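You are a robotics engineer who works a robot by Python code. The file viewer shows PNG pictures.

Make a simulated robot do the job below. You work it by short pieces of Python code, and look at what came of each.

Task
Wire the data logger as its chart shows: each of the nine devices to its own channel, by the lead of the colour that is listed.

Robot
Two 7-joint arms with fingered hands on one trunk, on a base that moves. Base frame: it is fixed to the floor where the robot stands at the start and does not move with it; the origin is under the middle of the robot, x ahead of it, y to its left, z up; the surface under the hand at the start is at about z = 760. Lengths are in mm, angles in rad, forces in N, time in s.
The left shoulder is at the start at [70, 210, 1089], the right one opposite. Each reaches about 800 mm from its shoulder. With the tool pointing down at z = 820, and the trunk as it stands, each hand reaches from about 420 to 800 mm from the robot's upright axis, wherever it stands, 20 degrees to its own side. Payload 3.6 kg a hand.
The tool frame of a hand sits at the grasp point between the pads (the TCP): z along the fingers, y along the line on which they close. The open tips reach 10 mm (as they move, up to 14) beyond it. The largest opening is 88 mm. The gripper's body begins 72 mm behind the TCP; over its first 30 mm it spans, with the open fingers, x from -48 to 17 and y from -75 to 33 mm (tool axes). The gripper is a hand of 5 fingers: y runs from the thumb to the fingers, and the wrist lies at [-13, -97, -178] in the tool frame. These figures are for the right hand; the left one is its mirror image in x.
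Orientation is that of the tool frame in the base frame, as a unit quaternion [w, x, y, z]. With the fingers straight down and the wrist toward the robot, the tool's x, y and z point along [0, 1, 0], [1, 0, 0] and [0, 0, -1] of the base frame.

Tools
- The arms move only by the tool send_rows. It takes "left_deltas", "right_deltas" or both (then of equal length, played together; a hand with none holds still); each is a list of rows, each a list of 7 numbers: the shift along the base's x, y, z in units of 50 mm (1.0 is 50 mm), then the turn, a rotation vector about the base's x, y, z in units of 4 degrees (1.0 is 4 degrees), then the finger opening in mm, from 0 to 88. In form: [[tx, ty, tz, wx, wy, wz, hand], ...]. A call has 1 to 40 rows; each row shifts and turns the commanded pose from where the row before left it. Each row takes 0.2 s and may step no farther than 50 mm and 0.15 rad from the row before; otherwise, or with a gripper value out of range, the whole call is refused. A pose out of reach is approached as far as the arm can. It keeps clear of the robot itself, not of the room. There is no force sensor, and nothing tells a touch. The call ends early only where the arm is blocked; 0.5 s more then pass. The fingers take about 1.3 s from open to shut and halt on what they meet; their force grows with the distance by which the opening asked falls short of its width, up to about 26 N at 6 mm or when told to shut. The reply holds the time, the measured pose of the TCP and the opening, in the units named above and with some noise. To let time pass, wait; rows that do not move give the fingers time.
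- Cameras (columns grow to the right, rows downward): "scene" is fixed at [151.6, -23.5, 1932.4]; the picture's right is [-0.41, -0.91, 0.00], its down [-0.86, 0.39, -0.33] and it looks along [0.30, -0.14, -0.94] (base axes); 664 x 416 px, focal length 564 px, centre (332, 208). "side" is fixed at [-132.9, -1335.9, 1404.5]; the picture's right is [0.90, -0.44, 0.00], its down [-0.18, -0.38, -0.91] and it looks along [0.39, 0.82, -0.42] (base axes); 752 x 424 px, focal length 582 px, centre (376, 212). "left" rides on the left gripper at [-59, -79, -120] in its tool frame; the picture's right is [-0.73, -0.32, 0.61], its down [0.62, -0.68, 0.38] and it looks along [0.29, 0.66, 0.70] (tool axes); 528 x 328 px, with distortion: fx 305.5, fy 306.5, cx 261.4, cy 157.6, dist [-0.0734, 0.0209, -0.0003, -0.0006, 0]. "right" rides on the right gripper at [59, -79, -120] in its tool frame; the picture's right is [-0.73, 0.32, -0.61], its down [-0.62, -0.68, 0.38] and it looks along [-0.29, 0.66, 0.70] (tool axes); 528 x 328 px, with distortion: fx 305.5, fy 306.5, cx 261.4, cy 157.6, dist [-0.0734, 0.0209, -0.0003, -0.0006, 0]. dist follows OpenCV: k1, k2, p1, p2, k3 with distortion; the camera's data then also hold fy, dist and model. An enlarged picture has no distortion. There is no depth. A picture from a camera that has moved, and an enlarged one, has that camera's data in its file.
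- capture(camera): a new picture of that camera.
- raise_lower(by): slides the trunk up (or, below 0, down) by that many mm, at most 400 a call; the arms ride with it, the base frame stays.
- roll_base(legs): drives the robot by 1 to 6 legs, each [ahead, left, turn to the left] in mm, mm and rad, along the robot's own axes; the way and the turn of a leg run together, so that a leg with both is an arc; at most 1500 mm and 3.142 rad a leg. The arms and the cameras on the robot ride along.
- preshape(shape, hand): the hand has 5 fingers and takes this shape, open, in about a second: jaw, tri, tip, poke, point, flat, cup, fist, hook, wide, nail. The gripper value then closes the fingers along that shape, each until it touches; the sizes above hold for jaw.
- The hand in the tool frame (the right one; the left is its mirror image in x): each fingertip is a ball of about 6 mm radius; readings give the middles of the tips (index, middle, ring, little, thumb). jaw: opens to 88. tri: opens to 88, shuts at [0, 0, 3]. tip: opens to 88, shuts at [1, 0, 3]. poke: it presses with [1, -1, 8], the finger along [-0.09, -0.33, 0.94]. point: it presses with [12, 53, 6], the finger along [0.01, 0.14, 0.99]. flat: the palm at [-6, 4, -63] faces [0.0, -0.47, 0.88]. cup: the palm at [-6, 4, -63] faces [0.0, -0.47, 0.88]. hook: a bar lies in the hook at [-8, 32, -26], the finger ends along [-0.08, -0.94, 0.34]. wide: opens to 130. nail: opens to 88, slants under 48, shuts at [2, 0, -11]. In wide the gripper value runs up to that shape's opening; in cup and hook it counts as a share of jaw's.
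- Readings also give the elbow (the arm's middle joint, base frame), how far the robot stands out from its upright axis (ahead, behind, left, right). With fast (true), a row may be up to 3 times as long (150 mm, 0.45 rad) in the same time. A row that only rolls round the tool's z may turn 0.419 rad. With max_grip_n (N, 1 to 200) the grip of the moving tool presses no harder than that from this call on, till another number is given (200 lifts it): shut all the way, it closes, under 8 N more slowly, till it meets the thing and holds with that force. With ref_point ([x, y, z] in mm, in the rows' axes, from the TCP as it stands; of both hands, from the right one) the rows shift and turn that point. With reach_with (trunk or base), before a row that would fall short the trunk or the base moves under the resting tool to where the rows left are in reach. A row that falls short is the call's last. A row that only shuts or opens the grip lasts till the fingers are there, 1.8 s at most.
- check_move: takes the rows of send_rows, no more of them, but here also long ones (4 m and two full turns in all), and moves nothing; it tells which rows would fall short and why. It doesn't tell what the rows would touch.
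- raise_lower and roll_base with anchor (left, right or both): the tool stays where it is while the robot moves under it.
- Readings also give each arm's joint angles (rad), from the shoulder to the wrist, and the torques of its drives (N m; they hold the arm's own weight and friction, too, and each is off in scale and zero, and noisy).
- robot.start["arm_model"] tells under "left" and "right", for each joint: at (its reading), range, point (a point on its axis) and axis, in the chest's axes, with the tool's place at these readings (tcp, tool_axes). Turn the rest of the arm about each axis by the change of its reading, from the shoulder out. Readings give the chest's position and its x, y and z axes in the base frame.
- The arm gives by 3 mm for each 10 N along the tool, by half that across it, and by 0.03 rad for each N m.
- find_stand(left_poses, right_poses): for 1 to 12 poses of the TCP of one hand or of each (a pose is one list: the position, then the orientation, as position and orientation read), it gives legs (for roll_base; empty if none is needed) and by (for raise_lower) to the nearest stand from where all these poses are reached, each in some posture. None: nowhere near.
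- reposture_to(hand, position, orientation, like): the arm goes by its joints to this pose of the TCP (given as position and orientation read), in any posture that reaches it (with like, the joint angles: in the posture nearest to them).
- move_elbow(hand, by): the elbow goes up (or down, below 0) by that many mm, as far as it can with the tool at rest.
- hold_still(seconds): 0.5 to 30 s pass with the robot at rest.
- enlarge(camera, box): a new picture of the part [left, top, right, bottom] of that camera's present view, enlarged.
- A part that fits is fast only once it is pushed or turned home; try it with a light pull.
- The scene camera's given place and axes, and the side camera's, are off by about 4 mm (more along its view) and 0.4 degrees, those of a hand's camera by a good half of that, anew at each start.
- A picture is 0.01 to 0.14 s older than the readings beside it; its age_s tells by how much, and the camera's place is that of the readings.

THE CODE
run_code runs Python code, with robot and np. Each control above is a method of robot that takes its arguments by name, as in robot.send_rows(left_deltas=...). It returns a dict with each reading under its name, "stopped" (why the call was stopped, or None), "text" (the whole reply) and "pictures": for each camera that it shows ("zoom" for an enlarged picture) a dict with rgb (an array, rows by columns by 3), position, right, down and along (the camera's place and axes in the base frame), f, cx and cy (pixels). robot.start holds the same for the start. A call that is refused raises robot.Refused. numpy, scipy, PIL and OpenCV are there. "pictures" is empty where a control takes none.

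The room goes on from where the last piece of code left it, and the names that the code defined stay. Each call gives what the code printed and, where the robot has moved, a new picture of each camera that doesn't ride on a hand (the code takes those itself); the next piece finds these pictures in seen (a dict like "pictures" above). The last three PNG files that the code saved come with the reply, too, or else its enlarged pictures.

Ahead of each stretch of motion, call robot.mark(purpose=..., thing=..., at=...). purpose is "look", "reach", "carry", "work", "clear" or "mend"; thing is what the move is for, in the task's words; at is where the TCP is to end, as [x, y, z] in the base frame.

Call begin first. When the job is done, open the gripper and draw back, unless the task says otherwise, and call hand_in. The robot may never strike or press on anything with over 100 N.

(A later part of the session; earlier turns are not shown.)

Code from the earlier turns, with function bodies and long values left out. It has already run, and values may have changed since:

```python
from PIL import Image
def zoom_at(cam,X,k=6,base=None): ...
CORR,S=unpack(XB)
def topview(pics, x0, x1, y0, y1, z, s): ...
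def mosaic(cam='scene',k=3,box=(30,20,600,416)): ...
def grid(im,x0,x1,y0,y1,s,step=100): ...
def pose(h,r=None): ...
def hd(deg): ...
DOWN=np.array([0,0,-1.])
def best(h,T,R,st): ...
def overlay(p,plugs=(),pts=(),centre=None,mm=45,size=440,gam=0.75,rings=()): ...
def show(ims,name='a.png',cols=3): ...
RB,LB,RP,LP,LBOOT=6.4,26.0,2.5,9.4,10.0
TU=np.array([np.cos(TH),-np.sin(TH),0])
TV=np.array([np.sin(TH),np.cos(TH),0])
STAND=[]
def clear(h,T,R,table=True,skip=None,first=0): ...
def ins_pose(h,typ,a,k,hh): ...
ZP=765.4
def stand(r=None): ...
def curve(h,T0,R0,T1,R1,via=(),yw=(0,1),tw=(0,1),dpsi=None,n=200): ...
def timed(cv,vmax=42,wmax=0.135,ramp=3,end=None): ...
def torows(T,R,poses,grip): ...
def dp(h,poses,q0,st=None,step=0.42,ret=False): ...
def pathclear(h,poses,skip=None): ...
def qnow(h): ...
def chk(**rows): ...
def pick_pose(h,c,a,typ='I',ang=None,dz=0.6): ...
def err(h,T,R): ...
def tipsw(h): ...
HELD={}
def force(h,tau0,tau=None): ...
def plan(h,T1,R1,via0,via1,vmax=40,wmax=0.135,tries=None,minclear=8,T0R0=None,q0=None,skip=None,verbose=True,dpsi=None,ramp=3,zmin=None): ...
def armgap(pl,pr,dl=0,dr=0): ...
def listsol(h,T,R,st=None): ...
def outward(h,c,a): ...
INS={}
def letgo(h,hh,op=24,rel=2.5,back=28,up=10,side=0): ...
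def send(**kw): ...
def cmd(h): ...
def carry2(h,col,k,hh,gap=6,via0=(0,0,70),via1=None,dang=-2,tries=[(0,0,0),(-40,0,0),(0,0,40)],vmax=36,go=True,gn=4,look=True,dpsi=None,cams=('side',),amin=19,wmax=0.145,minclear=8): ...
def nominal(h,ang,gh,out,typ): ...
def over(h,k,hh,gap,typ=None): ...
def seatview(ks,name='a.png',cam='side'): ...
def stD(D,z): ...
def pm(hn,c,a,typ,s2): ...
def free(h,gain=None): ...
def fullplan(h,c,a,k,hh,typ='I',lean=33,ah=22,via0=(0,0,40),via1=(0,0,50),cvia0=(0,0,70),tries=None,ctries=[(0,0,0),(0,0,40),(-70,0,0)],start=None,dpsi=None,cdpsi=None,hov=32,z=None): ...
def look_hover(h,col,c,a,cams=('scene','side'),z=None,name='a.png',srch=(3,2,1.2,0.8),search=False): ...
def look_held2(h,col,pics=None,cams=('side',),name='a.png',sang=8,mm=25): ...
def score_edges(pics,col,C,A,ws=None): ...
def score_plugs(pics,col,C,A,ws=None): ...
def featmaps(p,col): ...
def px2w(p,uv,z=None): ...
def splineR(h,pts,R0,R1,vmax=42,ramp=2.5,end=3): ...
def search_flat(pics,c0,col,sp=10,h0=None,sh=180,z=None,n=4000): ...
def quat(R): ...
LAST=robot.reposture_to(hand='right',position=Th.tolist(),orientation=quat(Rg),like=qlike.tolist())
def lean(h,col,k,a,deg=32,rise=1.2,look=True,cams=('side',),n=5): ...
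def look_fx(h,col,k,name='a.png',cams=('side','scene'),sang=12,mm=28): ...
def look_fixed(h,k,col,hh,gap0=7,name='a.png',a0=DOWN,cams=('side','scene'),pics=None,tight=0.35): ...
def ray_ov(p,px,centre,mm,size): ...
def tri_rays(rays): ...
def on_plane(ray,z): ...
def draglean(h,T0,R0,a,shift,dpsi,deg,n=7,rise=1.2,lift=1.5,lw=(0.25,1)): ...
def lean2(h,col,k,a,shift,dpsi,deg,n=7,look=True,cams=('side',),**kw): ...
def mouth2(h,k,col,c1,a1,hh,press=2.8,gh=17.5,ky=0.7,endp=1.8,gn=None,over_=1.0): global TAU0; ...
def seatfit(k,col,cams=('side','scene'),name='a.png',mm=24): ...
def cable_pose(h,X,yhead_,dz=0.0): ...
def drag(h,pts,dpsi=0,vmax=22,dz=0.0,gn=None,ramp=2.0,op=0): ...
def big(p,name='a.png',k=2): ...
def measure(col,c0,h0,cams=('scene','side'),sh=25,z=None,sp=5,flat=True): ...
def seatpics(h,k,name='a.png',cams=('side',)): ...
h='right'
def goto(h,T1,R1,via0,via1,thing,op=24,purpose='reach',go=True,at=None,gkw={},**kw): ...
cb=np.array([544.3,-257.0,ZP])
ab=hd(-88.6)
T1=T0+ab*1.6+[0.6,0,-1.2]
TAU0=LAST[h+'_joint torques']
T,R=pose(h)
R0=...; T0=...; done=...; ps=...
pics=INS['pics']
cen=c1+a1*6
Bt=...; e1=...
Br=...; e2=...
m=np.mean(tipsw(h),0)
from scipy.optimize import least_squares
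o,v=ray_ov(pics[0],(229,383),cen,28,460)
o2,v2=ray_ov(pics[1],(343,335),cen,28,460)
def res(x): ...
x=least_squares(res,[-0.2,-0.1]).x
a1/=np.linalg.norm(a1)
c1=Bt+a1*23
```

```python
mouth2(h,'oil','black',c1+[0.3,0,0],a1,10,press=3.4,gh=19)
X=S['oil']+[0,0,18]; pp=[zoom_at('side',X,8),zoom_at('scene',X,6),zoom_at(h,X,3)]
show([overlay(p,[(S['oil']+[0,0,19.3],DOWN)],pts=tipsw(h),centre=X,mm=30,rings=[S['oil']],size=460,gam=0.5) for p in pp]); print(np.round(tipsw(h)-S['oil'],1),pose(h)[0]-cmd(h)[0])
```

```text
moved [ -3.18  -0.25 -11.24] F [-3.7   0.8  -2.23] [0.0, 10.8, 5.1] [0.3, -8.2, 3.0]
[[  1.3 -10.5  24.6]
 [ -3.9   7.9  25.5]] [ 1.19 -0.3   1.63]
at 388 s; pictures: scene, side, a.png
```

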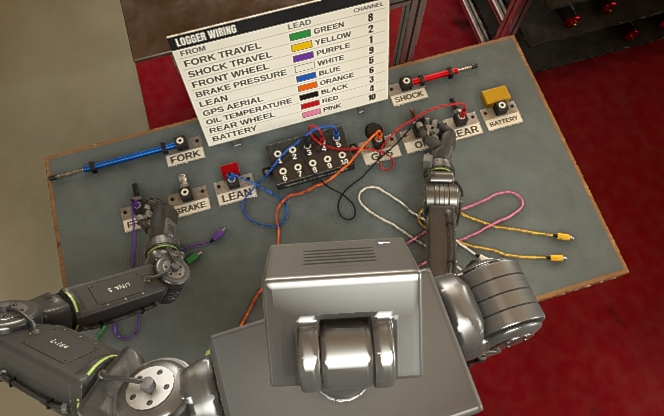

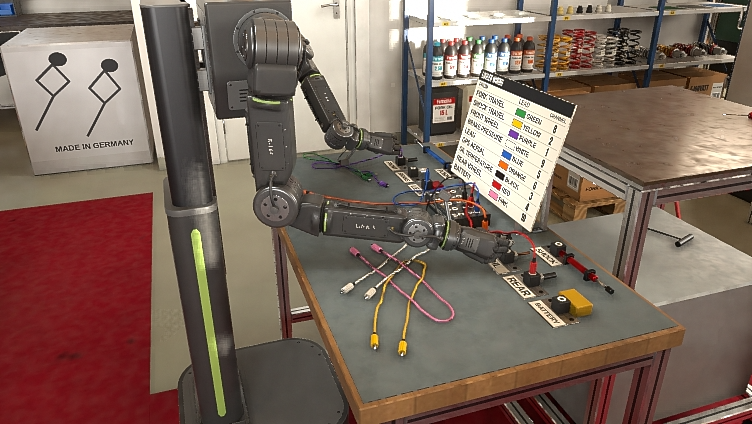

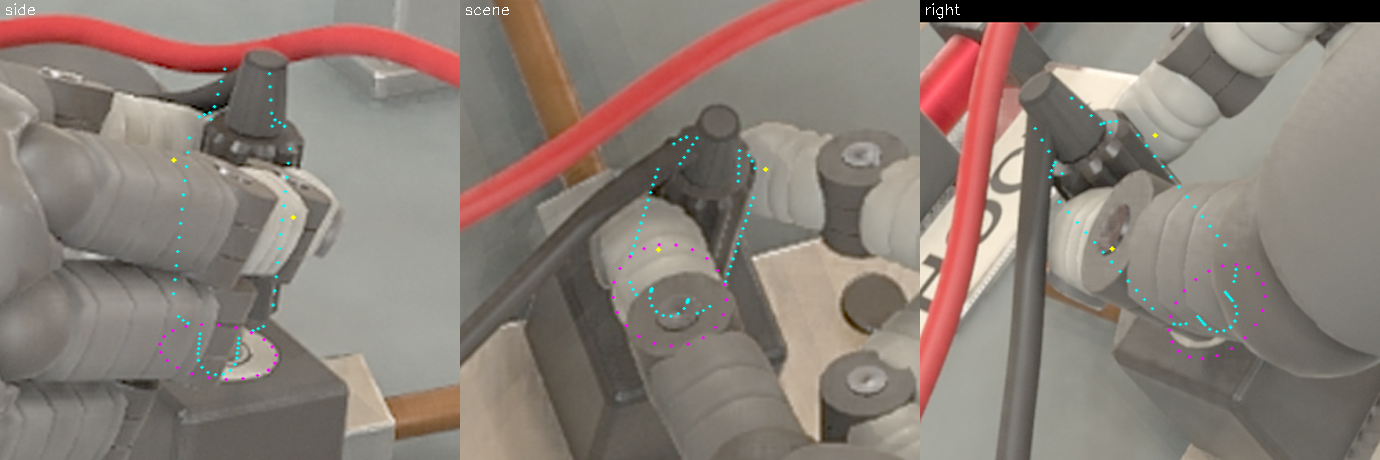

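```python
d=hd(10); y=np.cross([0,0,1],d); T0,R0=cmd(h)
ds=[-d*1.5+y*1.3+[0,0,-0.8],-d*1.8+y*2.2+[0,0,-5.2],-d*2.1+y*3.0+[0,0,-10],-d*2.2+y*3.2+[0,0,-12.3]]
send(right_deltas=torows(T0,R0,[(T0+x,R0) for x in ds],0),max_grip_n=10.5)
print(pose(h)[0]-cmd(h)[0],force(h,TAU0),LAST[h+'_fingertips'][0],LAST[h+'_fingertips'][4],np.round(tipsw(h)-S['oil'],1))
seatpics(h,'oil',cams=('side','scene'))
```

```text
[-0.49 -0.47  5.43] [ -1.22  -0.26 -12.3 ] [8.0, 9.3, 3.6] [3.8, -8.0, 3.1] [[-2.3 -6.1 24.2]
 [-7.1 10.6 20.3]]
at 389 s; pictures: scene, side, a.png
```

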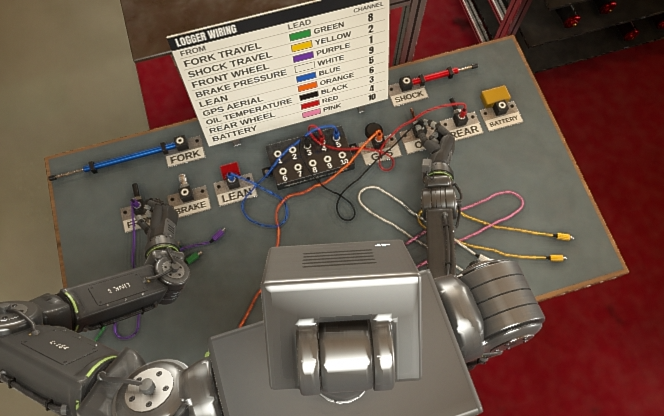

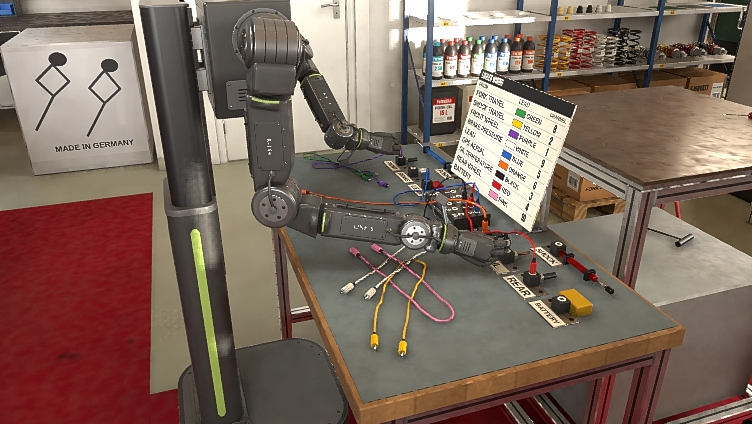

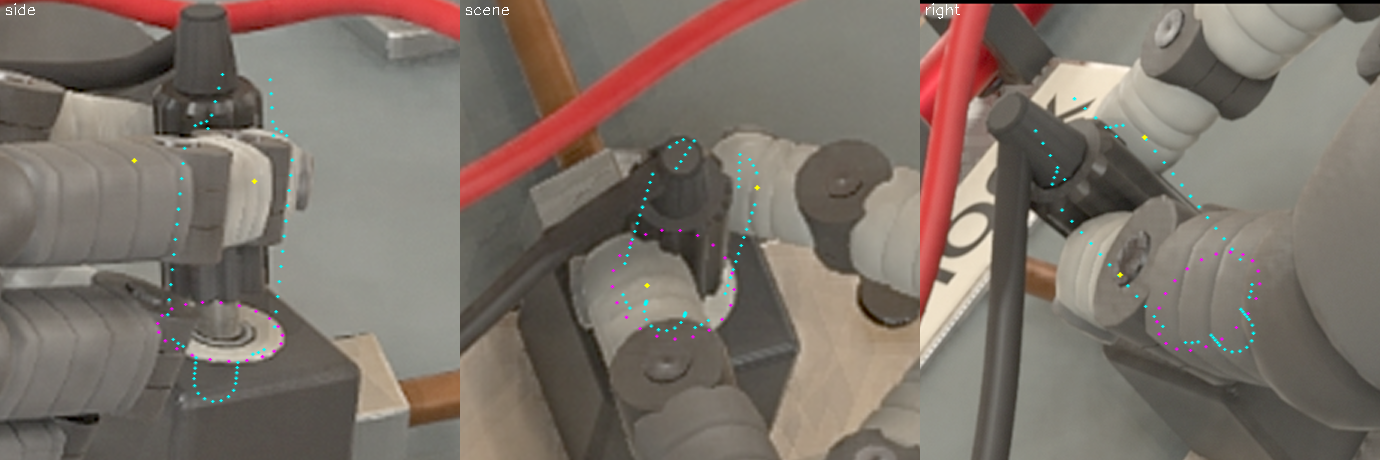

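```python
robot.mark(purpose='mend',thing='black plug in OIL: straighten it',at=(S['oil']+[0,0,22]).round(0).tolist())
T0,R0=cmd(h); e=d*1.0-y*2.6
send(right_deltas=torows(T0,R0,[(T0+e*0.4+[0,0,3.5],R0),(T0+e+[0,0,6.0],R0)],0),max_grip_n=3)
print(pose(h)[0]-cmd(h)[0],force(h,TAU0),LAST[h+'_fingertips'][0],LAST[h+'_fingertips'][4],np.round(tipsw(h)-S['oil'],1))
X=S['oil']+[0,0,18]; pp=[zoom_at('side',X,8),zoom_at('scene',X,6),zoom_at(h,X,3)]
show([overlay(p,[(S['oil']+[0,0,19],DOWN)],pts=tipsw(h),centre=X,mm=30,rings=[S['oil']],size=460,gam=0.5) for p in pp])
```

```text
[ 0.07 -0.48  1.83] [-4.61  0.83 -2.93] [0.2, 11.3, 3.5] [2.3, -8.0, 2.9] [[ -2.5 -11.   19.2]
 [ -5.7   8.   21.4]]
at 390 s; pictures: scene, side, a.png
```

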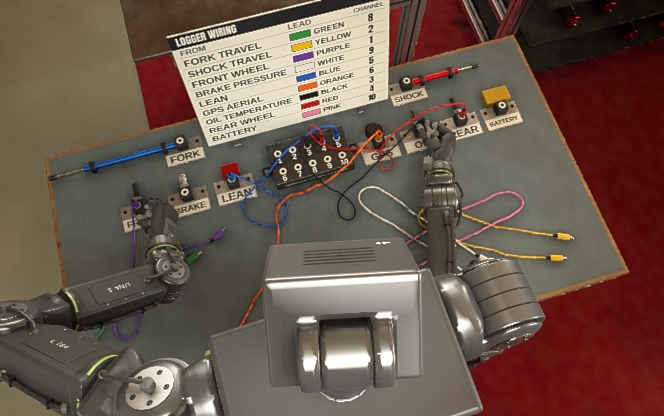

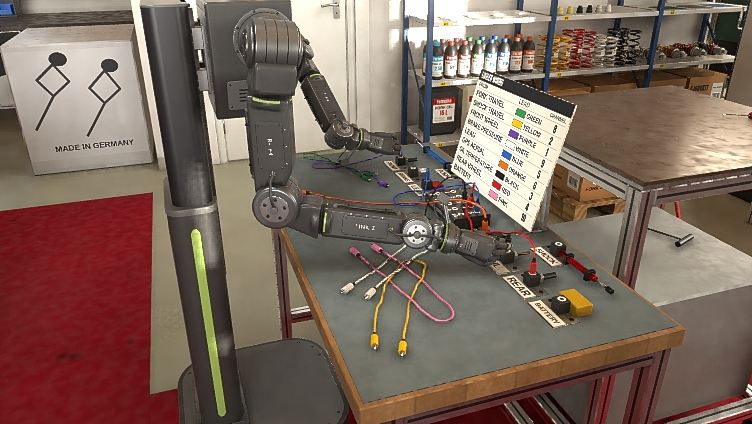

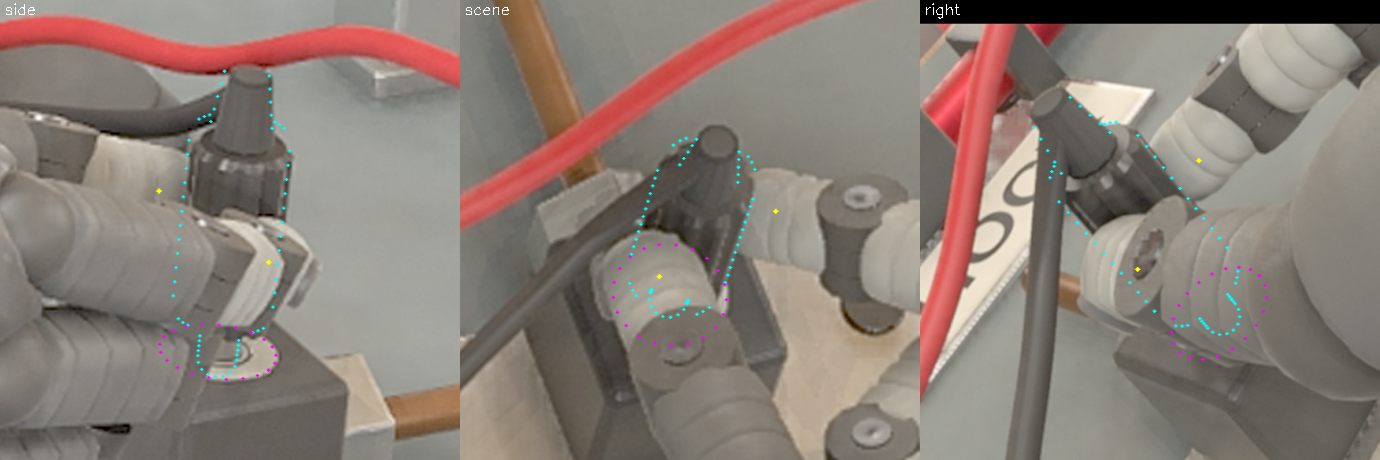

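```python
robot.mark(purpose='work',thing='black plug into OIL',at=(S['oil']+[0,0,15]).round(0).tolist())
T0,R0=cmd(h); ds=[y*0.3+[0,0,-2.5],y*0.6-d*0.3+[0,0,-7.5],y*0.6-d*0.5+[0,0,-10.5]]
send(right_deltas=torows(T0,R0,[(T0+x,R0) for x in ds],0),max_grip_n=10)
print(pose(h)[0]-cmd(h)[0],force(h,TAU0),LAST[h+'_fingertips'][0],LAST[h+'_fingertips'][4],np.round(tipsw(h)-S['oil'],1))
seatpics(h,'oil',cams=('side','scene'))
```

```text
[ 0.17 -1.29  4.73] [ -2.32   3.21 -11.66] [0.4, 9.1, 3.7] [0.5, -8.2, 3.3] [[-3.1 -9.1 11.8]
 [-6.5  7.9 11.9]]
at 391 s; pictures: scene, side, a.png
```

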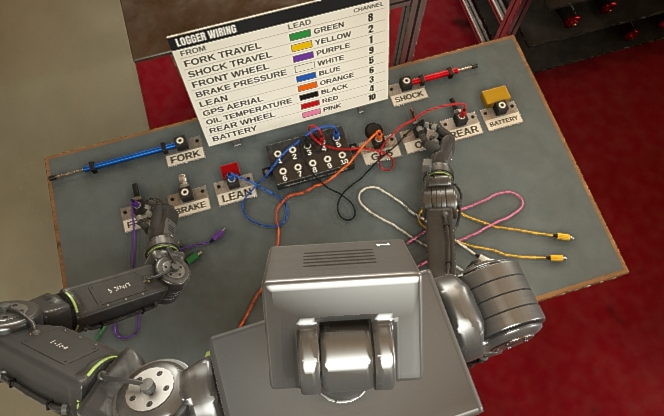

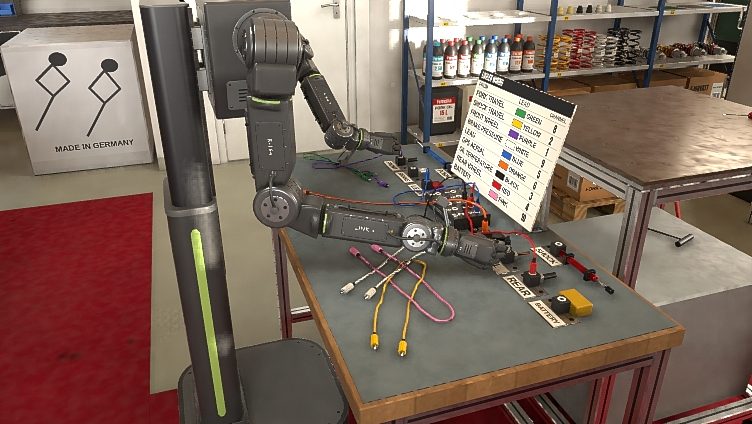

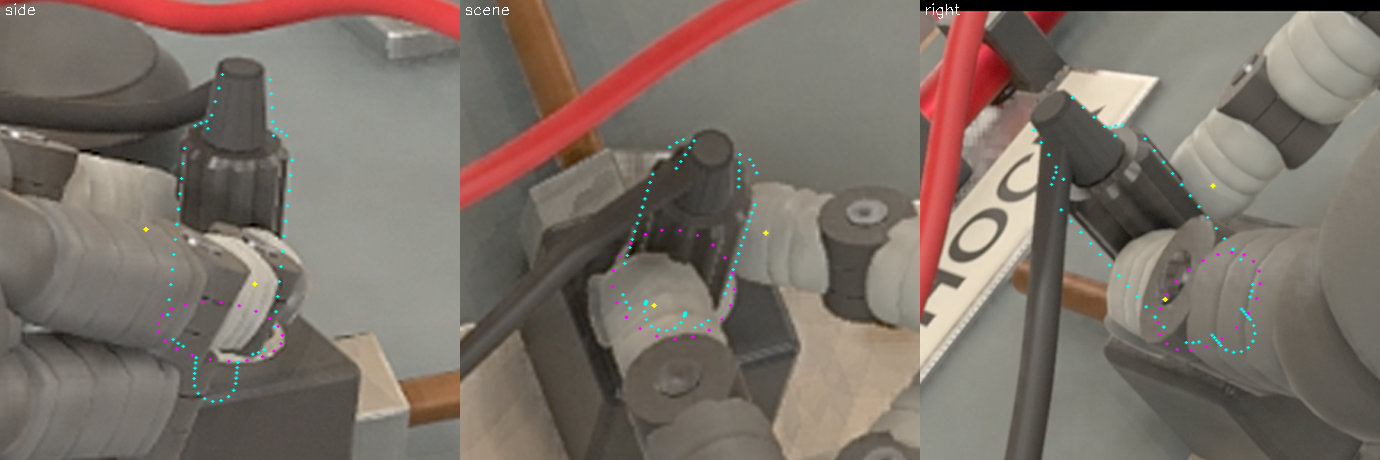

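```python
letgo(h,10,op=22,rel=5.5,back=34,up=22); free(h); STAND.append('oil'); seatview(['oil','gps','3','4','5','rear'])
pm_=mosaic('scene',3,(40,100,630,416)); im=topview(pm_,180,860,-720,400,ZP,1.25); Image.fromarray(grid(im,180,860,-720,400,1.25)).save('c.png')
big(zoom_at('scene',[620,-200,790],3.5),'b.png')
```

```text
reading - commanded [ 0.65  0.42 -0.67] [-0.1  -0.04  0.25]
at 393 s; pictures: scene, side, a.png, c.png, b.png
```

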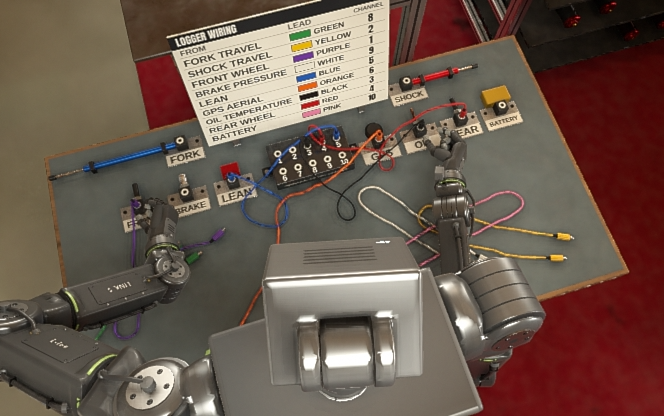

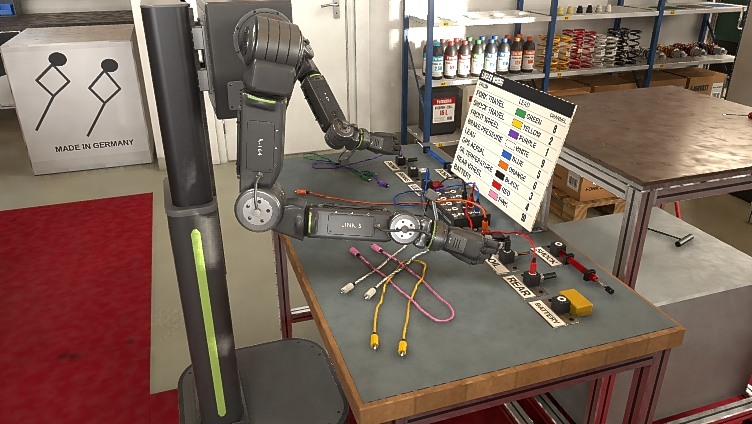

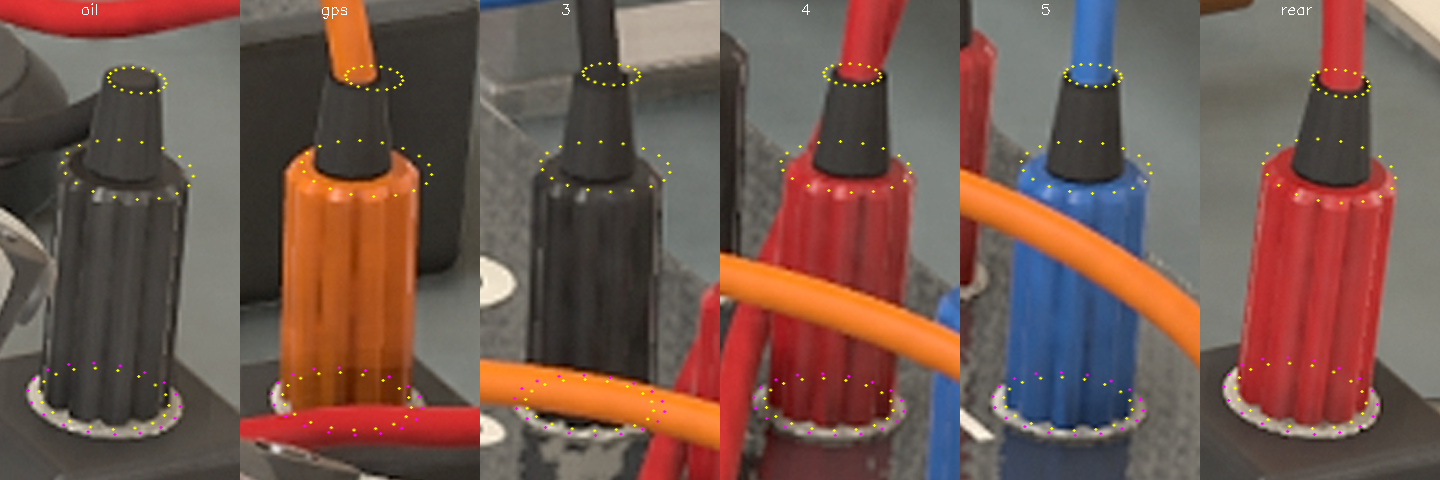

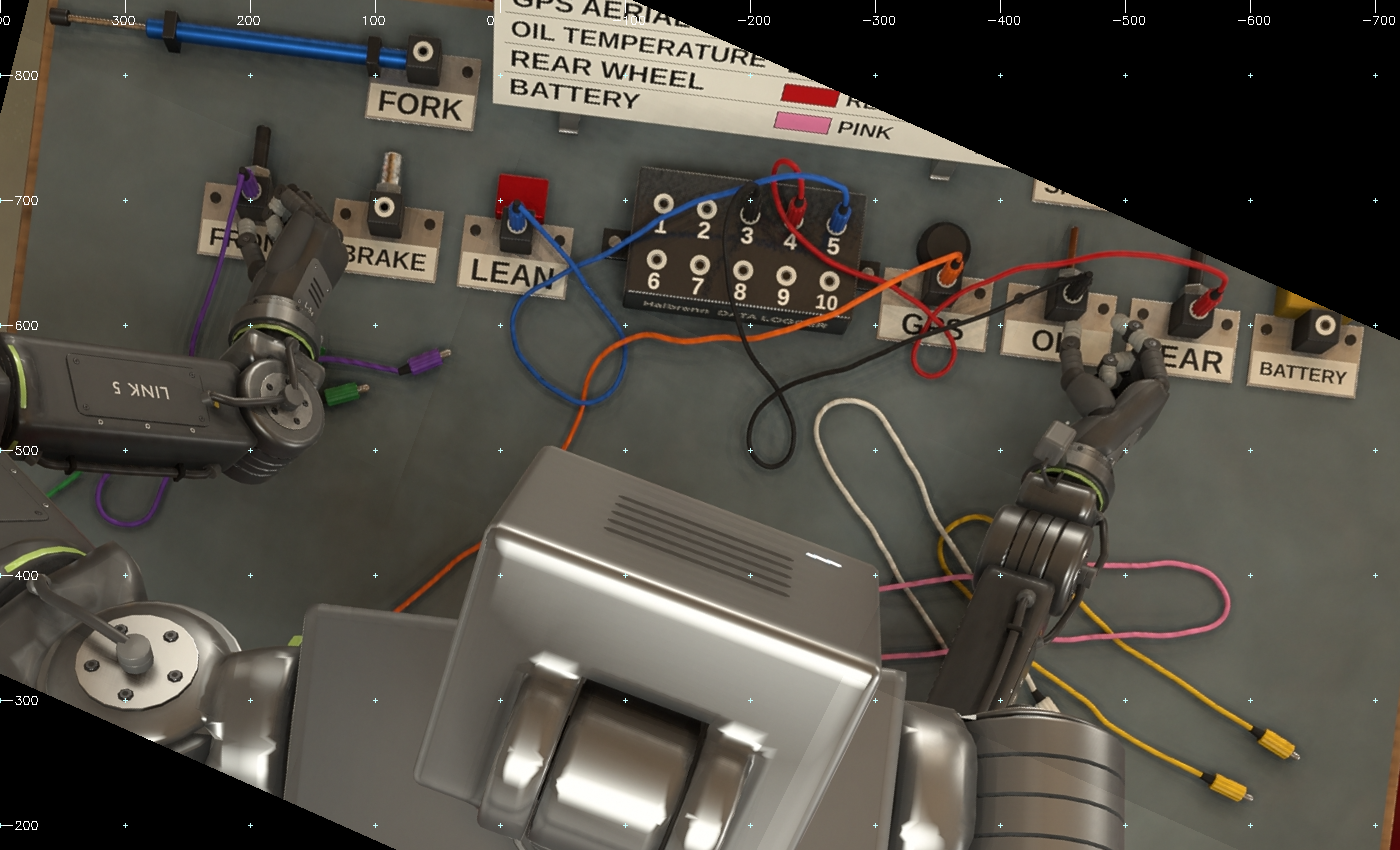

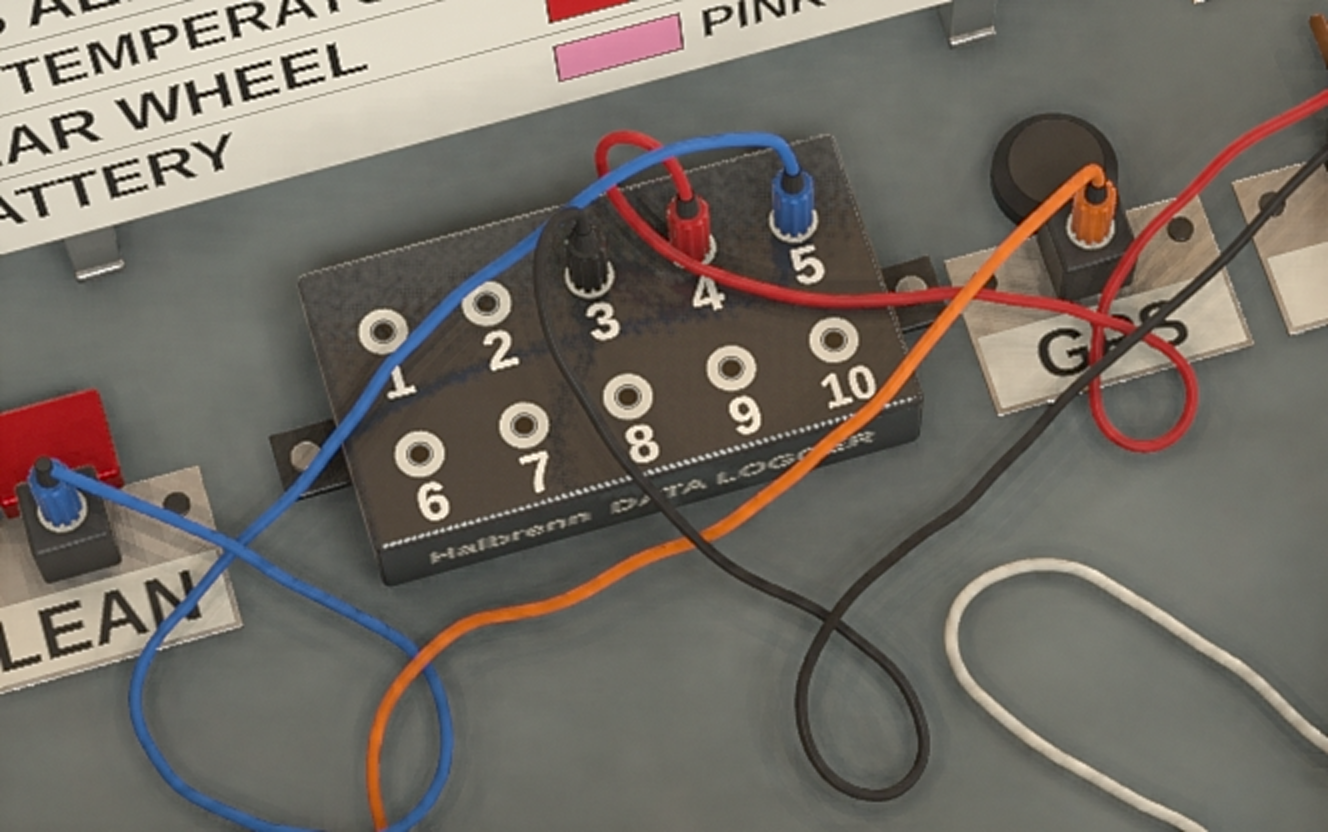

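```python
cands=[(k,len(v)) for k,v in globals().items() if isinstance(v,list) and len(v)>3 and isinstance(v[0],dict) and 'rgb' in v[0]]; print(cands)
pz=zoom_at('side',[370,-420,762],5); big(pz,'a.png',1.8)
st=stand(); print(st)
def table(hn,k,typ,as_=(22,),hs=range(-60,61,15),s2=None):
    for a_ in as_: print(hn,k,typ,a_,[(hh,round(float(best(hn,*ins_pose(hn,typ,a_,k,hh),s2 or stand())),2),round(clear(hn,*ins_pose(hn,typ,a_,k,hh))[0])) for hh in hs])
table('right','shock','L',(20,35,45)); table('right','shock','I',(22,)); table('right','batt','I'); table('right','batt','L')
table('left','fork','I'); table('left','fork','L',(20,35))
```

```text
[('M0', 9), ('pm_', 9)]
(np.float64(135.5), np.float64(-41.5), np.float64(-0.11515205006788037), np.float64(1227.0))
right shock L 20 [(-60, -1.0, -58), (-45, -1.0, -26), (-30, 0.38, -14), (-15, 0.55, -14), (0, 0.73, -14), (15, 0.8, -30), (30, 0.88, -6), (45, 0.55, -20), (60, -1.0, -23)]
right shock L 35 [(-60, -1.0, -57), (-45, -1.0, -17), (-30, 0.35, -6), (-15, 0.5, 1), (0, 0.65, 7), (15, 0.83, -3), (30, 1.03, 6), (45, 0.85, 1), (60, 0.32, 1)]
right shock L 45 [(-60, -1.0, -58), (-45, -1.0, -21), (-30, 0.32, -10), (-15, 0.43, 2), (0, 0.57, 9), (15, 0.73, 9), (30, 0.96, 9), (45, 0.95, 9), (60, 0.64, 9)]
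right shock I 22 [(-60, 0.91, -10), (-45, 1.1, -11), (-30, 0.99, -2), (-15, 0.74, 7), (0, -1.0, -10), (15, -1.0, 5), (30, -1.0, 2), (45, -1.0, -4), (60, -1.0, -1)]
right batt I 22 [(-60, 1.15, 10), (-45, 1.1, 10), (-30, 0.76, 10), (-15, -1.0, 10), (0, -1.0, 10), (15, -1.0, 10), (30, -1.0, 10), (45, -1.0, 10), (60, -1.0, 10)]
right batt L 22 [(-60, 0.4, -16), (-45, 0.5, 9), (-30, 0.65, 9), (-15, 0.65, 9), (0, 0.78, 9), (15, 1.02, 9), (30, 0.72, 9), (45, -1.0, 9), (60, -1.0, 7)]
left fork I 22 [(-60, -1.0, -5), (-45, -1.0, 9), (-30, 0.37, -2), (-15, 0.87, -9), (0, 1.03, 9), (15, 0.98, 7), (30, 0.81, -10), (45, 0.62, -10), (60, 0.42, -16)]
left fork L 20 [(-60, 0.98, -6), (-45, 0.74, 2), (-30, 0.67, 3), (-15, 0.46, 3), (0, 0.27, -27), (15, -1.0, -14), (30, -1.0, -15), (45, -1.0, -56), (60, -1.0, -23)]
left fork L 35 [(-60, 0.91, 1), (-45, 0.76, 8), (-30, 0.6, 10), (-15, 0.41, 10), (0, 0.25, 3), (15, -1.0, -6), (30, -1.0, -17), (45, -1.0, -55), (60, -1.0, -28)]
at 393 s; pictures: a.png
```

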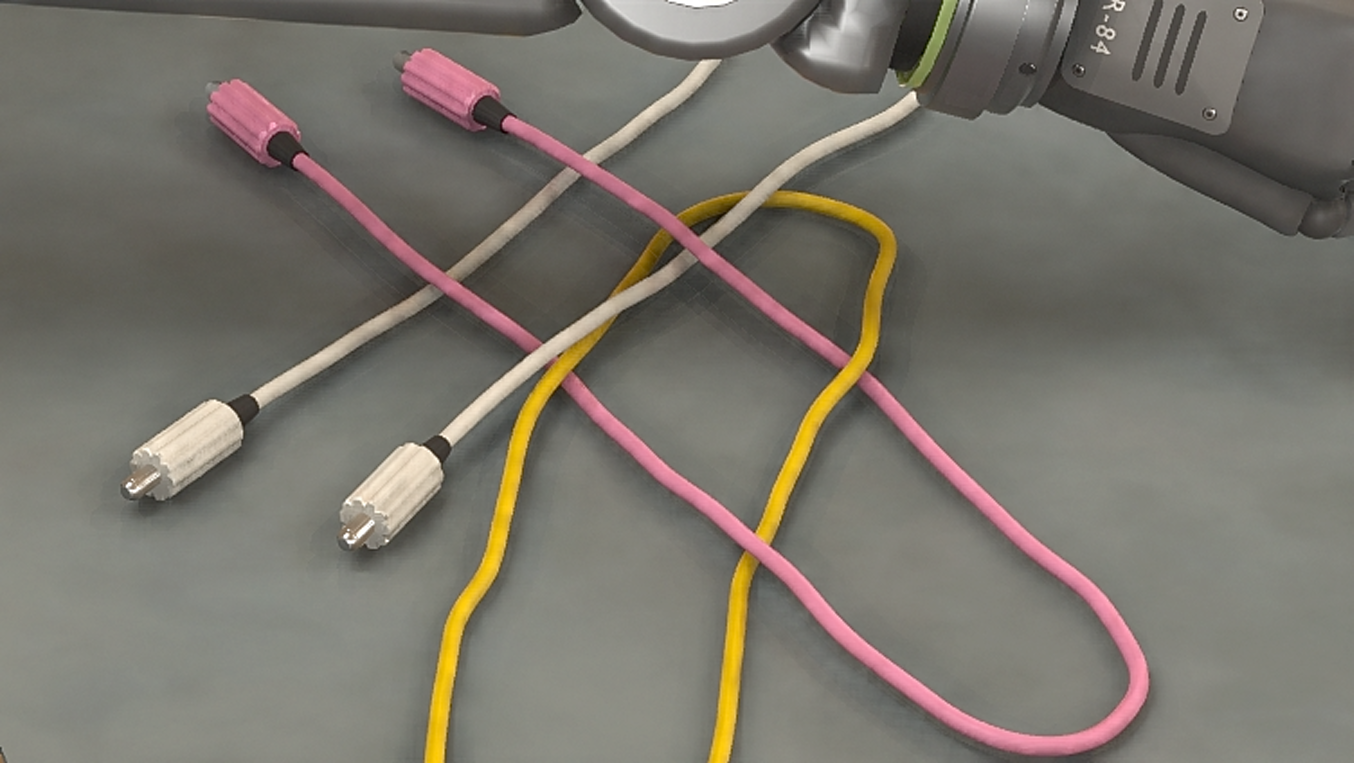

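```python
import time as _t; t0=_t.time(); st=stand(); print(TV,TU)
def pmap(hn,typ,psi,s2,xs=(280,350,420,490),ys=(100,0,-100,-200,-300,-400,-500,-600)):
    print(hn,typ,psi,'stand y %.0f z %.0f'%(s2[1],s2[3]),'ys',ys)
    for x in xs: print('   x',x,' '.join('%5.2f'%pm(hn,np.array([x,y,ZP]),hd(psi),typ,s2) for y in ys))
for D in (0,-270):
    s2=stD(D,1227)
    pmap('left','I',-90,s2); pmap('right','I',100,s2); pmap('right','I',150,s2); pmap('right','I',200,s2)
print(_t.time()-t0)
```

```text
[0.12 0.99 0.  ] [ 0.99 -0.12  0.  ]
left I -90 stand y -42 z 1227 ys (100, 0, -100, -200, -300, -400, -500, -600)
   x 280  0.15  0.27  0.30  0.14 -1.00 -1.00 -1.00 -1.00
   x 350  0.14  0.27  0.28  0.12 -1.00 -1.00 -1.00 -1.00
   x 420  0.20  0.32  0.24  0.11 -1.00 -1.00 -1.00 -1.00
   x 490  0.32  0.28  0.20  0.10 -1.00 -1.00 -1.00 -1.00
right I 100 stand y -42 z 1227 ys (100, 0, -100, -200, -300, -400, -500, -600)
   x 280  0.27  0.37  0.23  0.13  0.17  0.32  0.56  0.28
   x 350  0.21  0.36  0.27  0.17  0.21  0.36  0.62  0.31
   x 420  0.18  0.30  0.37  0.28  0.31  0.46  0.71  0.27
   x 490  0.16  0.25  0.30  0.38  0.46  0.60  0.69 -1.00
right I 150 stand y -42 z 1227 ys (100, 0, -100, -200, -300, -400, -500, -600)
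   x 280  0.37  0.33  0.19  0.17  0.27  0.49  0.31 -1.00
   x 350  0.37  0.42  0.28  0.26  0.36  0.52  0.23 -1.00
   x 420  0.47  0.55  0.42  0.40  0.50  0.43  0.12 -1.00
   x 490  0.47  0.70  0.62  0.60  0.55  0.31 -1.00 -1.00
right I 200 stand y -42 z 1227 ys (100, 0, -100, -200, -300, -400, -500, -600)
   x 280  0.34  0.45  0.31  0.28  0.37  0.28  0.17  0.05
   x 350  0.27  0.52  0.46  0.43  0.35  0.24  0.10 -1.00
   x 420  0.13  0.42  0.43  0.37  0.25  0.13 -1.00 -1.00
   x 490 -1.00  0.21  0.26  0.22  0.11 -1.00 -1.00 -1.00
left I -90 stand y -309 z 1227 ys (100, 0, -100, -200, -300, -400, -500, -600)
   x 280  0.44  0.23  0.13  0.17  0.30  0.25  0.08 -1.00
   x 350  0.46  0.25  0.15  0.19  0.32  0.22  0.05 -1.00
   x 420  0.46  0.33  0.24  0.27  0.29  0.18  0.05 -1.00
   x 490  0.66  0.47  0.38  0.31  0.25  0.16  0.11 -1.00
right I 100 stand y -309 z 1227 ys (100, 0, -100, -200, -300, -400, -500, -600)
   x 280 -1.00 -1.00  0.11  0.31  0.34  0.20  0.14  0.22
   x 350 -1.00 -1.00  0.08  0.25  0.37  0.27  0.21  0.28
   x 420 -1.00 -1.00  0.07  0.20  0.30  0.34  0.34  0.41
   x 490 -1.00 -1.00  0.05  0.22  0.27  0.33  0.52  0.58
right I 150 stand y -309 z 1227 ys (100, 0, -100, -200, -300, -400, -500, -600)
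   x 280 -1.00 -1.00  0.29  0.34  0.31  0.20  0.22  0.37
   x 350 -1.00 -1.00  0.31  0.46  0.42  0.32  0.34  0.48
   x 420 -1.00 -1.00  0.27  0.56  0.59  0.49  0.51  0.54
   x 490 -1.00 -1.00  0.17  0.52  0.75  0.69  0.62  0.41
right I 200 stand y -309 z 1227 ys (100, 0, -100, -200, -300, -400, -500, -600)
   x 280 -1.00 -1.00  0.07  0.41  0.46  0.35  0.36  0.34
   x 350 -1.00 -1.00 -1.00  0.32  0.48  0.45  0.39  0.26
   x 420 -1.00 -1.00 -1.00  0.15  0.37  0.35  0.28  0.16
   x 490 -1.00 -1.00 -1.00 -1.00  0.02  0.12  0.07 -1.00
0.5750167369842529
at 393 s; pictures: none, as the robot has not moved
```

```python
W=lambda u,v,z=764: px2w(pz,(u/1.8,v/1.8),z).round(1)
print('WR',W(540,355,768),W(610,305,768),W(680,262,764)); print('YL',W(560,370,767),W(610,312,764),W(655,245,762)); print('WL',W(440,285,762),W(510,230,762),W(580,170,762))
print('PL',W(440,280,767),W(560,372,762),'PU',W(590,168,767),W(690,243,768),W(860,372,762)); print('pink bight',W(1142,680,762),W(1110,735,762),W(1060,745,762),W(1125,620,762))
sA=stD(-265,1227)
for k,hn,typ in (('2','right','I'),('2','left','I'),('1','left','I'),('9','right','I'),('9','left','I'),('10','right','I'),('batt','right','I'),('shock','right','I'),('brake','left','I'),('brake','right','I')): table(hn,k,typ,s2=sA,hs=range(-45,46,15))
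table('right','shock','L',(35,42),s2=sA,hs=range(-30,46,15))
print('pin',[(yh,round(best('left',*cable_pose('left',np.array([372,-375.]),yh),sA),2)) for yh in (-110,-90,-70,-50,-30)])
for X in ([378,-583],[385,-715],[490,-735]): print(X,[(yh,round(best('right',*cable_pose('right',np.array(X),yh),sA),2)) for yh in (45,60,75,90,105,120)])
for psi in (200,215,230,240): print(psi,[round(pm('right',np.array(c_),hd(psi),'I',s2),2) for c_ in ([264,-622,ZP],[229,-583,ZP],[291,-441,ZP],[260,-402,ZP]) for s2 in (sA,)])
```

```text
WR [ 343.5 -406.1  768. ] [ 368.4 -393.4  768. ] [ 395.9 -377.2  764. ]
YL [ 345.4 -412.5  767. ] [ 370.  -390.3  764. ] [ 395.9 -364.4  762. ]
WL [ 341.  -358.3  762. ] [ 367.7 -342.3  762. ] [ 396.6 -323.5  762. ]
PL [ 338.3 -363.8  767. ] [ 348.7 -406.1  762. ] PU [ 395.2 -331.6  767. ] [ 399.  -376.3  768. ] [ 411.1 -436.9  762. ]
pink bight [ 402.4 -569.9  762. ] [ 385.7 -583.6  762. ] [ 374.6 -582.   762. ] [ 411.3 -549.6  762. ]
right 2 I 22 [(-45, -1.0, 10), (-30, -1.0, 10), (-15, 0.15, 6), (0, 0.28, 1), (15, 0.33, -6), (30, 0.29, -8), (45, -1.0, -5)]
left 2 I 22 [(-45, 0.34, 9), (-30, 0.73, 9), (-15, 1.08, 7), (0, 0.95, 2), (15, 0.87, -4), (30, 0.85, -7), (45, 0.64, -5)]
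left 1 I 22 [(-45, 0.22, 8), (-30, 0.63, 9), (-15, 0.99, 9), (0, 0.99, 9), (15, 0.89, 9), (30, 0.87, 9), (45, 0.69, 0)]
right 9 I 22 [(-45, 0.11, 10), (-30, 0.31, 10), (-15, 0.46, 10), (0, 0.57, 10), (15, 0.64, 10), (30, 0.64, 10), (45, 0.56, 10)]
left 9 I 22 [(-45, 0.65, 9), (-30, 0.99, 9), (-15, 0.87, 9), (0, 0.77, 9), (15, 0.74, 9), (30, 0.73, 9), (45, 0.52, 9)]
right 10 I 22 [(-45, 0.23, 10), (-30, 0.41, 10), (-15, 0.57, 10), (0, 0.68, 10), (15, 0.74, 10), (30, 0.74, 10), (45, 0.66, 10)]
right batt I 22 [(-45, 0.8, 10), (-30, 0.85, 10), (-15, 0.95, 10), (0, 0.92, 10), (15, 0.57, 10), (30, 0.19, 10), (45, -1.0, 10)]
right shock I 22 [(-45, 0.64, -11), (-30, 0.81, -2), (-15, 0.89, 7), (0, 0.9, -10), (15, 0.68, 5), (30, -1.0, 2), (45, -1.0, -4)]
left brake I 22 [(-45, -1.0, 9), (-30, -1.0, 9), (-15, 0.19, 9), (0, 0.66, 9), (15, 1.04, 9), (30, 1.11, 9), (45, 1.03, 9)]
right brake I 22 [(-45, -1.0, 10), (-30, -1.0, 10), (-15, -1.0, 10), (0, -1.0, 10), (15, -1.0, 10), (30, -1.0, 10), (45, -1.0, 2)]
right shock L 35 [(-30, -1.0, -6), (-15, 0.13, 1), (0, 0.27, 7), (15, 0.46, -3), (30, 0.6, 6), (45, 0.76, 1)]
right shock L 42 [(-30, -1.0, -9), (-15, 0.13, 2), (0, 0.24, 9), (15, 0.4, 9), (30, 0.58, 9), (45, 0.8, 7)]
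pin [(-110, np.float64(0.64)), (-90, np.float64(0.54)), (-70, np.float64(0.47)), (-50, np.float64(0.33)), (-30, np.float64(0.35))]
[378, -583] [(45, np.float64(0.44)), (60, np.float64(0.51)), (75, np.float64(0.58)), (90, np.float64(0.64)), (105, np.float64(0.63)), (120, np.float64(0.52))]
[385, -715] [(45, np.float64(0.76)), (60, np.float64(0.85)), (75, np.float64(0.72)), (90, np.float64(0.56)), (105, np.float64(0.42)), (120, np.float64(0.35))]
[490, -735] [(45, np.float64(0.92)), (60, np.float64(0.73)), (75, np.float64(0.55)), (90, np.float64(0.38)), (105, np.float64(0.25)), (120, np.float64(0.13))]
200 [np.float64(0.31), np.float64(0.38), np.float64(0.37), np.float64(0.31)]
215 [np.float64(0.26), np.float64(0.33), np.float64(0.38), np.float64(0.36)]
230 [np.float64(0.21), np.float64(0.25), np.float64(0.31), np.float64(0.34)]
240 [np.float64(0.18), np.float64(0.2), np.float64(0.26), np.float64(0.3)]
at 393 s; pictures: none, as the robot has not moved
```

```python
def bi(hn,k,typ,hh,s2,a_=22): return best(hn,*ins_pose(hn,typ,a_,k,hh),s2)
for z in (1227,1180):
  for D in (-150,-190,-230,-265):
    s2=stD(D,z)
    print(z,D,'Y %.2f %.2f'%(pm('right',np.array([264,-622,ZP]),hd(237),'I',s2),pm('right',np.array([229,-583,ZP]),hd(244),'I',s2)),'K %.2f'%pm('right',np.array([380,-460,ZP]),hd(105),'I',s2),'W %.2f'%pm('right',np.array([280,-430,ZP]),hd(215),'I',s2),
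      'ch2 %.2f'%bi('right','2','I',-15,s2),'shock %.2f'%bi('right','shock','I',-15,s2),'batt %.2f'%bi('right','batt','I',-25,s2),'10 %.2f'%bi('right','10','I',0,s2),'9 %.2f'%bi('right','9','I',0,s2),
      'brakeR %.2f'%max(bi('right','brake','I',hh,s2) for hh in (0,15,30)),'pin %.2f'%best('left',*cable_pose('left',np.array([370,-390.]),-105),s2),'L1 %.2f'%bi('left','1','I',-5,s2),'Lfork %.2f'%bi('left','fork','I',5,s2),'Lbrake %.2f'%bi('left','brake','I',10,s2))
print(LAST['stands out'],LAST['robot x, y, heading'],LAST['trunk travel left (down, up)'])
```

```text
1227 -150 Y 0.16 0.14 K 0.30 W 0.34 ch2 0.57 shock 1.09 batt 1.10 10 0.88 9 0.91 brakeR -1.00 pin 0.50 L1 0.94 Lfork 0.89 Lbrake 1.00
1227 -190 Y 0.16 0.17 K 0.27 W 0.37 ch2 0.44 shock 1.03 batt 1.00 10 0.89 9 0.80 brakeR -1.00 pin 0.62 L1 0.96 Lfork 0.74 Lbrake 1.10
1227 -230 Y 0.18 0.17 K 0.26 W 0.38 ch2 0.29 shock 0.96 batt 0.93 10 0.78 9 0.68 brakeR -1.00 pin 0.71 L1 0.99 Lfork 0.49 Lbrake 1.03
1227 -265 Y 0.19 0.18 K 0.27 W 0.39 ch2 0.15 shock 0.89 batt 0.88 10 0.68 9 0.57 brakeR -1.00 pin 0.64 L1 1.03 Lfork -1.00 Lbrake 0.92
1180 -150 Y 0.15 0.05 K 0.14 W 0.26 ch2 0.62 shock 1.18 batt 0.93 10 0.72 9 0.76 brakeR -1.00 pin 0.51 L1 0.78 Lfork 1.11 Lbrake 0.84
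1180 -190 Y 0.07 0.08 K 0.11 W 0.24 ch2 0.49 shock 1.12 batt 0.84 10 0.76 9 0.82 brakeR -1.00 pin 0.62 L1 0.79 Lfork 0.99 Lbrake 0.93
1180 -230 Y 0.09 0.12 K 0.10 W 0.23 ch2 0.36 shock 1.04 batt 0.76 10 0.83 9 0.73 brakeR -1.00 pin 0.58 L1 0.83 Lfork 0.83 Lbrake 1.04
1180 -265 Y 0.15 0.15 K 0.11 W 0.25 ch2 0.23 shock 0.97 batt 0.71 10 0.73 9 0.62 brakeR -1.00 pin 0.50 L1 0.87 Lfork 0.63 Lbrake 1.01
[525.0, 267.0, 513.0, 417.0] [132.2, -41.5, -0.119] [-759.0, 181.0]
at 393 s; pictures: none, as the robot has not moved
```

```python
for z in (1227,1255,1285):
  for D in (-170,-200):
    s2=stD(D,z)
    print(z,D,'Y %.2f %.2f'%(pm('right',np.array([264,-622,ZP]),hd(237),'I',s2),pm('right',np.array([229,-583,ZP]),hd(244),'I',s2)),'K %.2f'%pm('right',np.array([380,-460,ZP]),hd(105),'I',s2),'W %.2f'%pm('right',np.array([280,-430,ZP]),hd(215),'I',s2),
      'ch2 %.2f'%bi('right','2','I',-15,s2),'shock %.2f'%bi('right','shock','I',-15,s2),'batt %.2f'%bi('right','batt','I',-25,s2),'10 %.2f'%bi('right','10','I',0,s2),'9 %.2f'%bi('right','9','I',0,s2),
      'pin %.2f'%best('left',*cable_pose('left',np.array([370,-390.]),-105),s2),'L1 %.2f'%bi('left','1','I',-5,s2),'Lfork %.2f'%bi('left','fork','I',5,s2),'Lbrake %.2f'%bi('left','brake','I',10,s2),'P %.2f'%pm('left',np.array([569,61,ZP]),hd(-75),'I',s2))
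s2=stD(-190,1227)
for c_,psi in (([264,-622,ZP],237),([229,-583,ZP],244)):
    for ang in (0.01,32): print(c_[:2],ang); listsol('right',*pick_pose('right',np.array(c_),hd(psi),'I',ang),s2)
```

```text
1227 -170 Y 0.13 0.13 K 0.28 W 0.34 ch2 0.50 shock 1.06 batt 1.05 10 0.90 9 0.86 pin 0.56 L1 0.95 Lfork 0.82 Lbrake 1.05 P 0.44
1227 -200 Y 0.14 0.15 K 0.26 W 0.35 ch2 0.40 shock 1.01 batt 0.98 10 0.87 9 0.77 pin 0.65 L1 0.96 Lfork 0.69 Lbrake 1.12 P 0.53
1255 -170 Y 0.18 0.19 K 0.38 W 0.35 ch2 0.46 shock 0.97 batt 1.13 10 0.91 9 0.82 pin 0.55 L1 1.06 Lfork 0.61 Lbrake 1.14 P 0.47
1255 -200 Y 0.19 0.20 K 0.36 W 0.37 ch2 0.35 shock 0.94 batt 1.10 10 0.83 9 0.73 pin 0.64 L1 1.08 Lfork 0.39 Lbrake 1.05 P 0.56
1285 -170 Y 0.21 0.22 K 0.49 W 0.37 ch2 0.39 shock 0.77 batt 1.04 10 0.85 9 0.76 pin 0.53 L1 1.09 Lfork -1.00 Lbrake 1.05 P 0.51
1285 -200 Y 0.21 0.23 K 0.47 W 0.38 ch2 0.28 shock 0.79 batt 1.12 10 0.77 9 0.68 pin 0.62 L1 1.12 Lfork -1.00 Lbrake 0.97 P 0.60
[264, -622] 0.01
  0.33 [ 1.21  1.36 -2.18  1.87  1.77 -1.08 -2.38] [ 195. -748. 1178.]
  0.23 [ 1.32 -0.17  2.3   1.87  1.4   1.12 -1.14] [ 448. -450. 1128.]
  0.22 [ 1.36 -0.13  2.35  1.87 -1.79 -1.07  2.02] [ 451. -461. 1139.]
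  0.17 [ 1.39 -0.09  2.4   1.87  1.31  1.01 -1.11] [ 453. -473. 1149.]
  0.16 [ 1.4   1.33 -2.4   1.87  1.82 -1.03 -2.39] [ 208. -747. 1187.]
  0.12 [ 1.43 -0.05  2.44  1.87 -1.89 -0.96  2.05] [ 454. -485. 1159.]
  0.10 [ 0.1   1.36 -0.92  1.87  1.6  -1.31 -2.35] [ 147. -742. 1139.]
  0.06 [ 1.13 -0.29  2.09  1.87 -1.58 -1.35  1.98] [ 427. -412. 1084.]
  0.04 [ 1.5   0.04  2.53  1.87  1.14  0.85 -1.03] [ 453. -509. 1178.]
[264, -622] 32
  0.16 [ 1.33  0.98 -2.41  1.78 -1.41  1.25  1.36] [ 303. -708. 1158.]
  0.09 [ 1.37 -0.31  2.47  1.78  0.89  0.79 -0.22] [ 449. -404. 1142.]
  0.05 [ 1.33 -0.35  2.41  1.78 -2.17 -0.84  2.88] [ 444. -393. 1133.]
  0.04 [ 1.4  -0.26  2.53  1.78  0.81  0.75 -0.17] [ 452. -416. 1150.]
[229, -583] 0.01
  0.36 [ 1.14  1.36 -2.18  2.04  1.58 -1.05 -2.24] [ 193. -747. 1172.]
  0.24 [ 0.55  1.39 -1.53  2.04  1.52 -1.17 -2.25] [ 165. -746. 1154.]
  0.16 [ 1.33  1.32 -2.41  2.04 -1.52  0.99  0.9 ] [ 208. -747. 1180.]
  0.12 [-0.01  1.35 -0.9   2.04  1.45 -1.29 -2.26] [ 138. -741. 1135.]
  0.10 [ 1.38 -0.2   2.47  2.04 -1.68 -0.89  1.83] [ 452. -436. 1144.]
  0.06 [-0.18  1.31 -0.69  2.04  1.42 -1.35 -2.27] [ 126. -736. 1124.]
  0.03 [ 1.21 -0.37  2.26  2.04 -1.54 -1.13  1.82] [ 432. -388. 1103.]
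  0.01 [ 2.96  1.83  2.45  2.04 -1.72  1.35  0.88] [ 126. -736. 1124.]
[229, -583] 32
  0.17 [ 1.26  0.93 -2.4   1.96 -1.57  1.24  1.54] [ 309. -700. 1143.]
  0.08 [ 1.32  0.89 -2.49  1.96  1.6  -1.18 -1.61] [ 322. -694. 1150.]
  0.00 [ 1.37  0.84 -2.57  1.96  1.64 -1.12 -1.61] [ 334. -687. 1157.]
at 393 s; pictures: none, as the robot has not moved
```

```python
DD=-185; off=-TV*DD
PIN=np.array([371.,-391.]); KB=np.array([381.,-583.])
TL,RL=cable_pose('left',PIN+off[:2],-68,dz=32); TR,RR=cable_pose('right',KB+off[:2],80,dz=32)
pl=plan('left',TL,RL,np.array([-60,-20,110.]),np.array([20,60,90.]),T0R0=cmd('left'),wmax=0.145)
pr=plan('right',TR,RR,np.array([-50,0,50.]),np.array([0,-30,70.]),T0R0=cmd('right'),wmax=0.145,dpsi=160)
print(len(pl),len(pr),armgap(pl,pr))
for hn,p in (('left',pl),('right',pr)): print(dp(hn,p,qnow(hn),ret=True)[1][-1].round(2))
def both2(pl,pr,gl,gr,dl=0,dr=0):
    L=torows(*cmd('left'),pl,gl); Rr=torows(*cmd('right'),pr,gr)
    L=[[0]*6+[L[0][6]]]*dl+L; Rr=[[0]*6+[Rr[0][6]]]*dr+Rr; n=max(len(L),len(Rr))
    L+=[[0]*6+[L[-1][6]]]*(n-len(L)); Rr+=[[0]*6+[Rr[-1][6]]]*(n-len(Rr)); return dict(left_deltas=L,right_deltas=Rr)
kw=both2(pl,pr,22,22); print(chk(**kw))
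```

```text
left rows 17 dp (0.21, 2.74) clear (39.6, 'table', 7, 14) (90, 0, 0) (0.3, 1)
right rows 25 dp (0.24, 2.79) clear (40.5, 'table', 7, 22) (0, 0, 0) (0, 1)
17 25 (111, 24)
[   1.16    0.07   -2.09    1.91    0.32   -0.96    1.28  501.24  125.48 1087.87    0.45]
[  -0.11    1.34   -0.53    1.85   -1.25    0.86    1.61  159.83 -552.92 1137.49    0.56]
every row is in reach
at 393 s; pictures: scene, side
```

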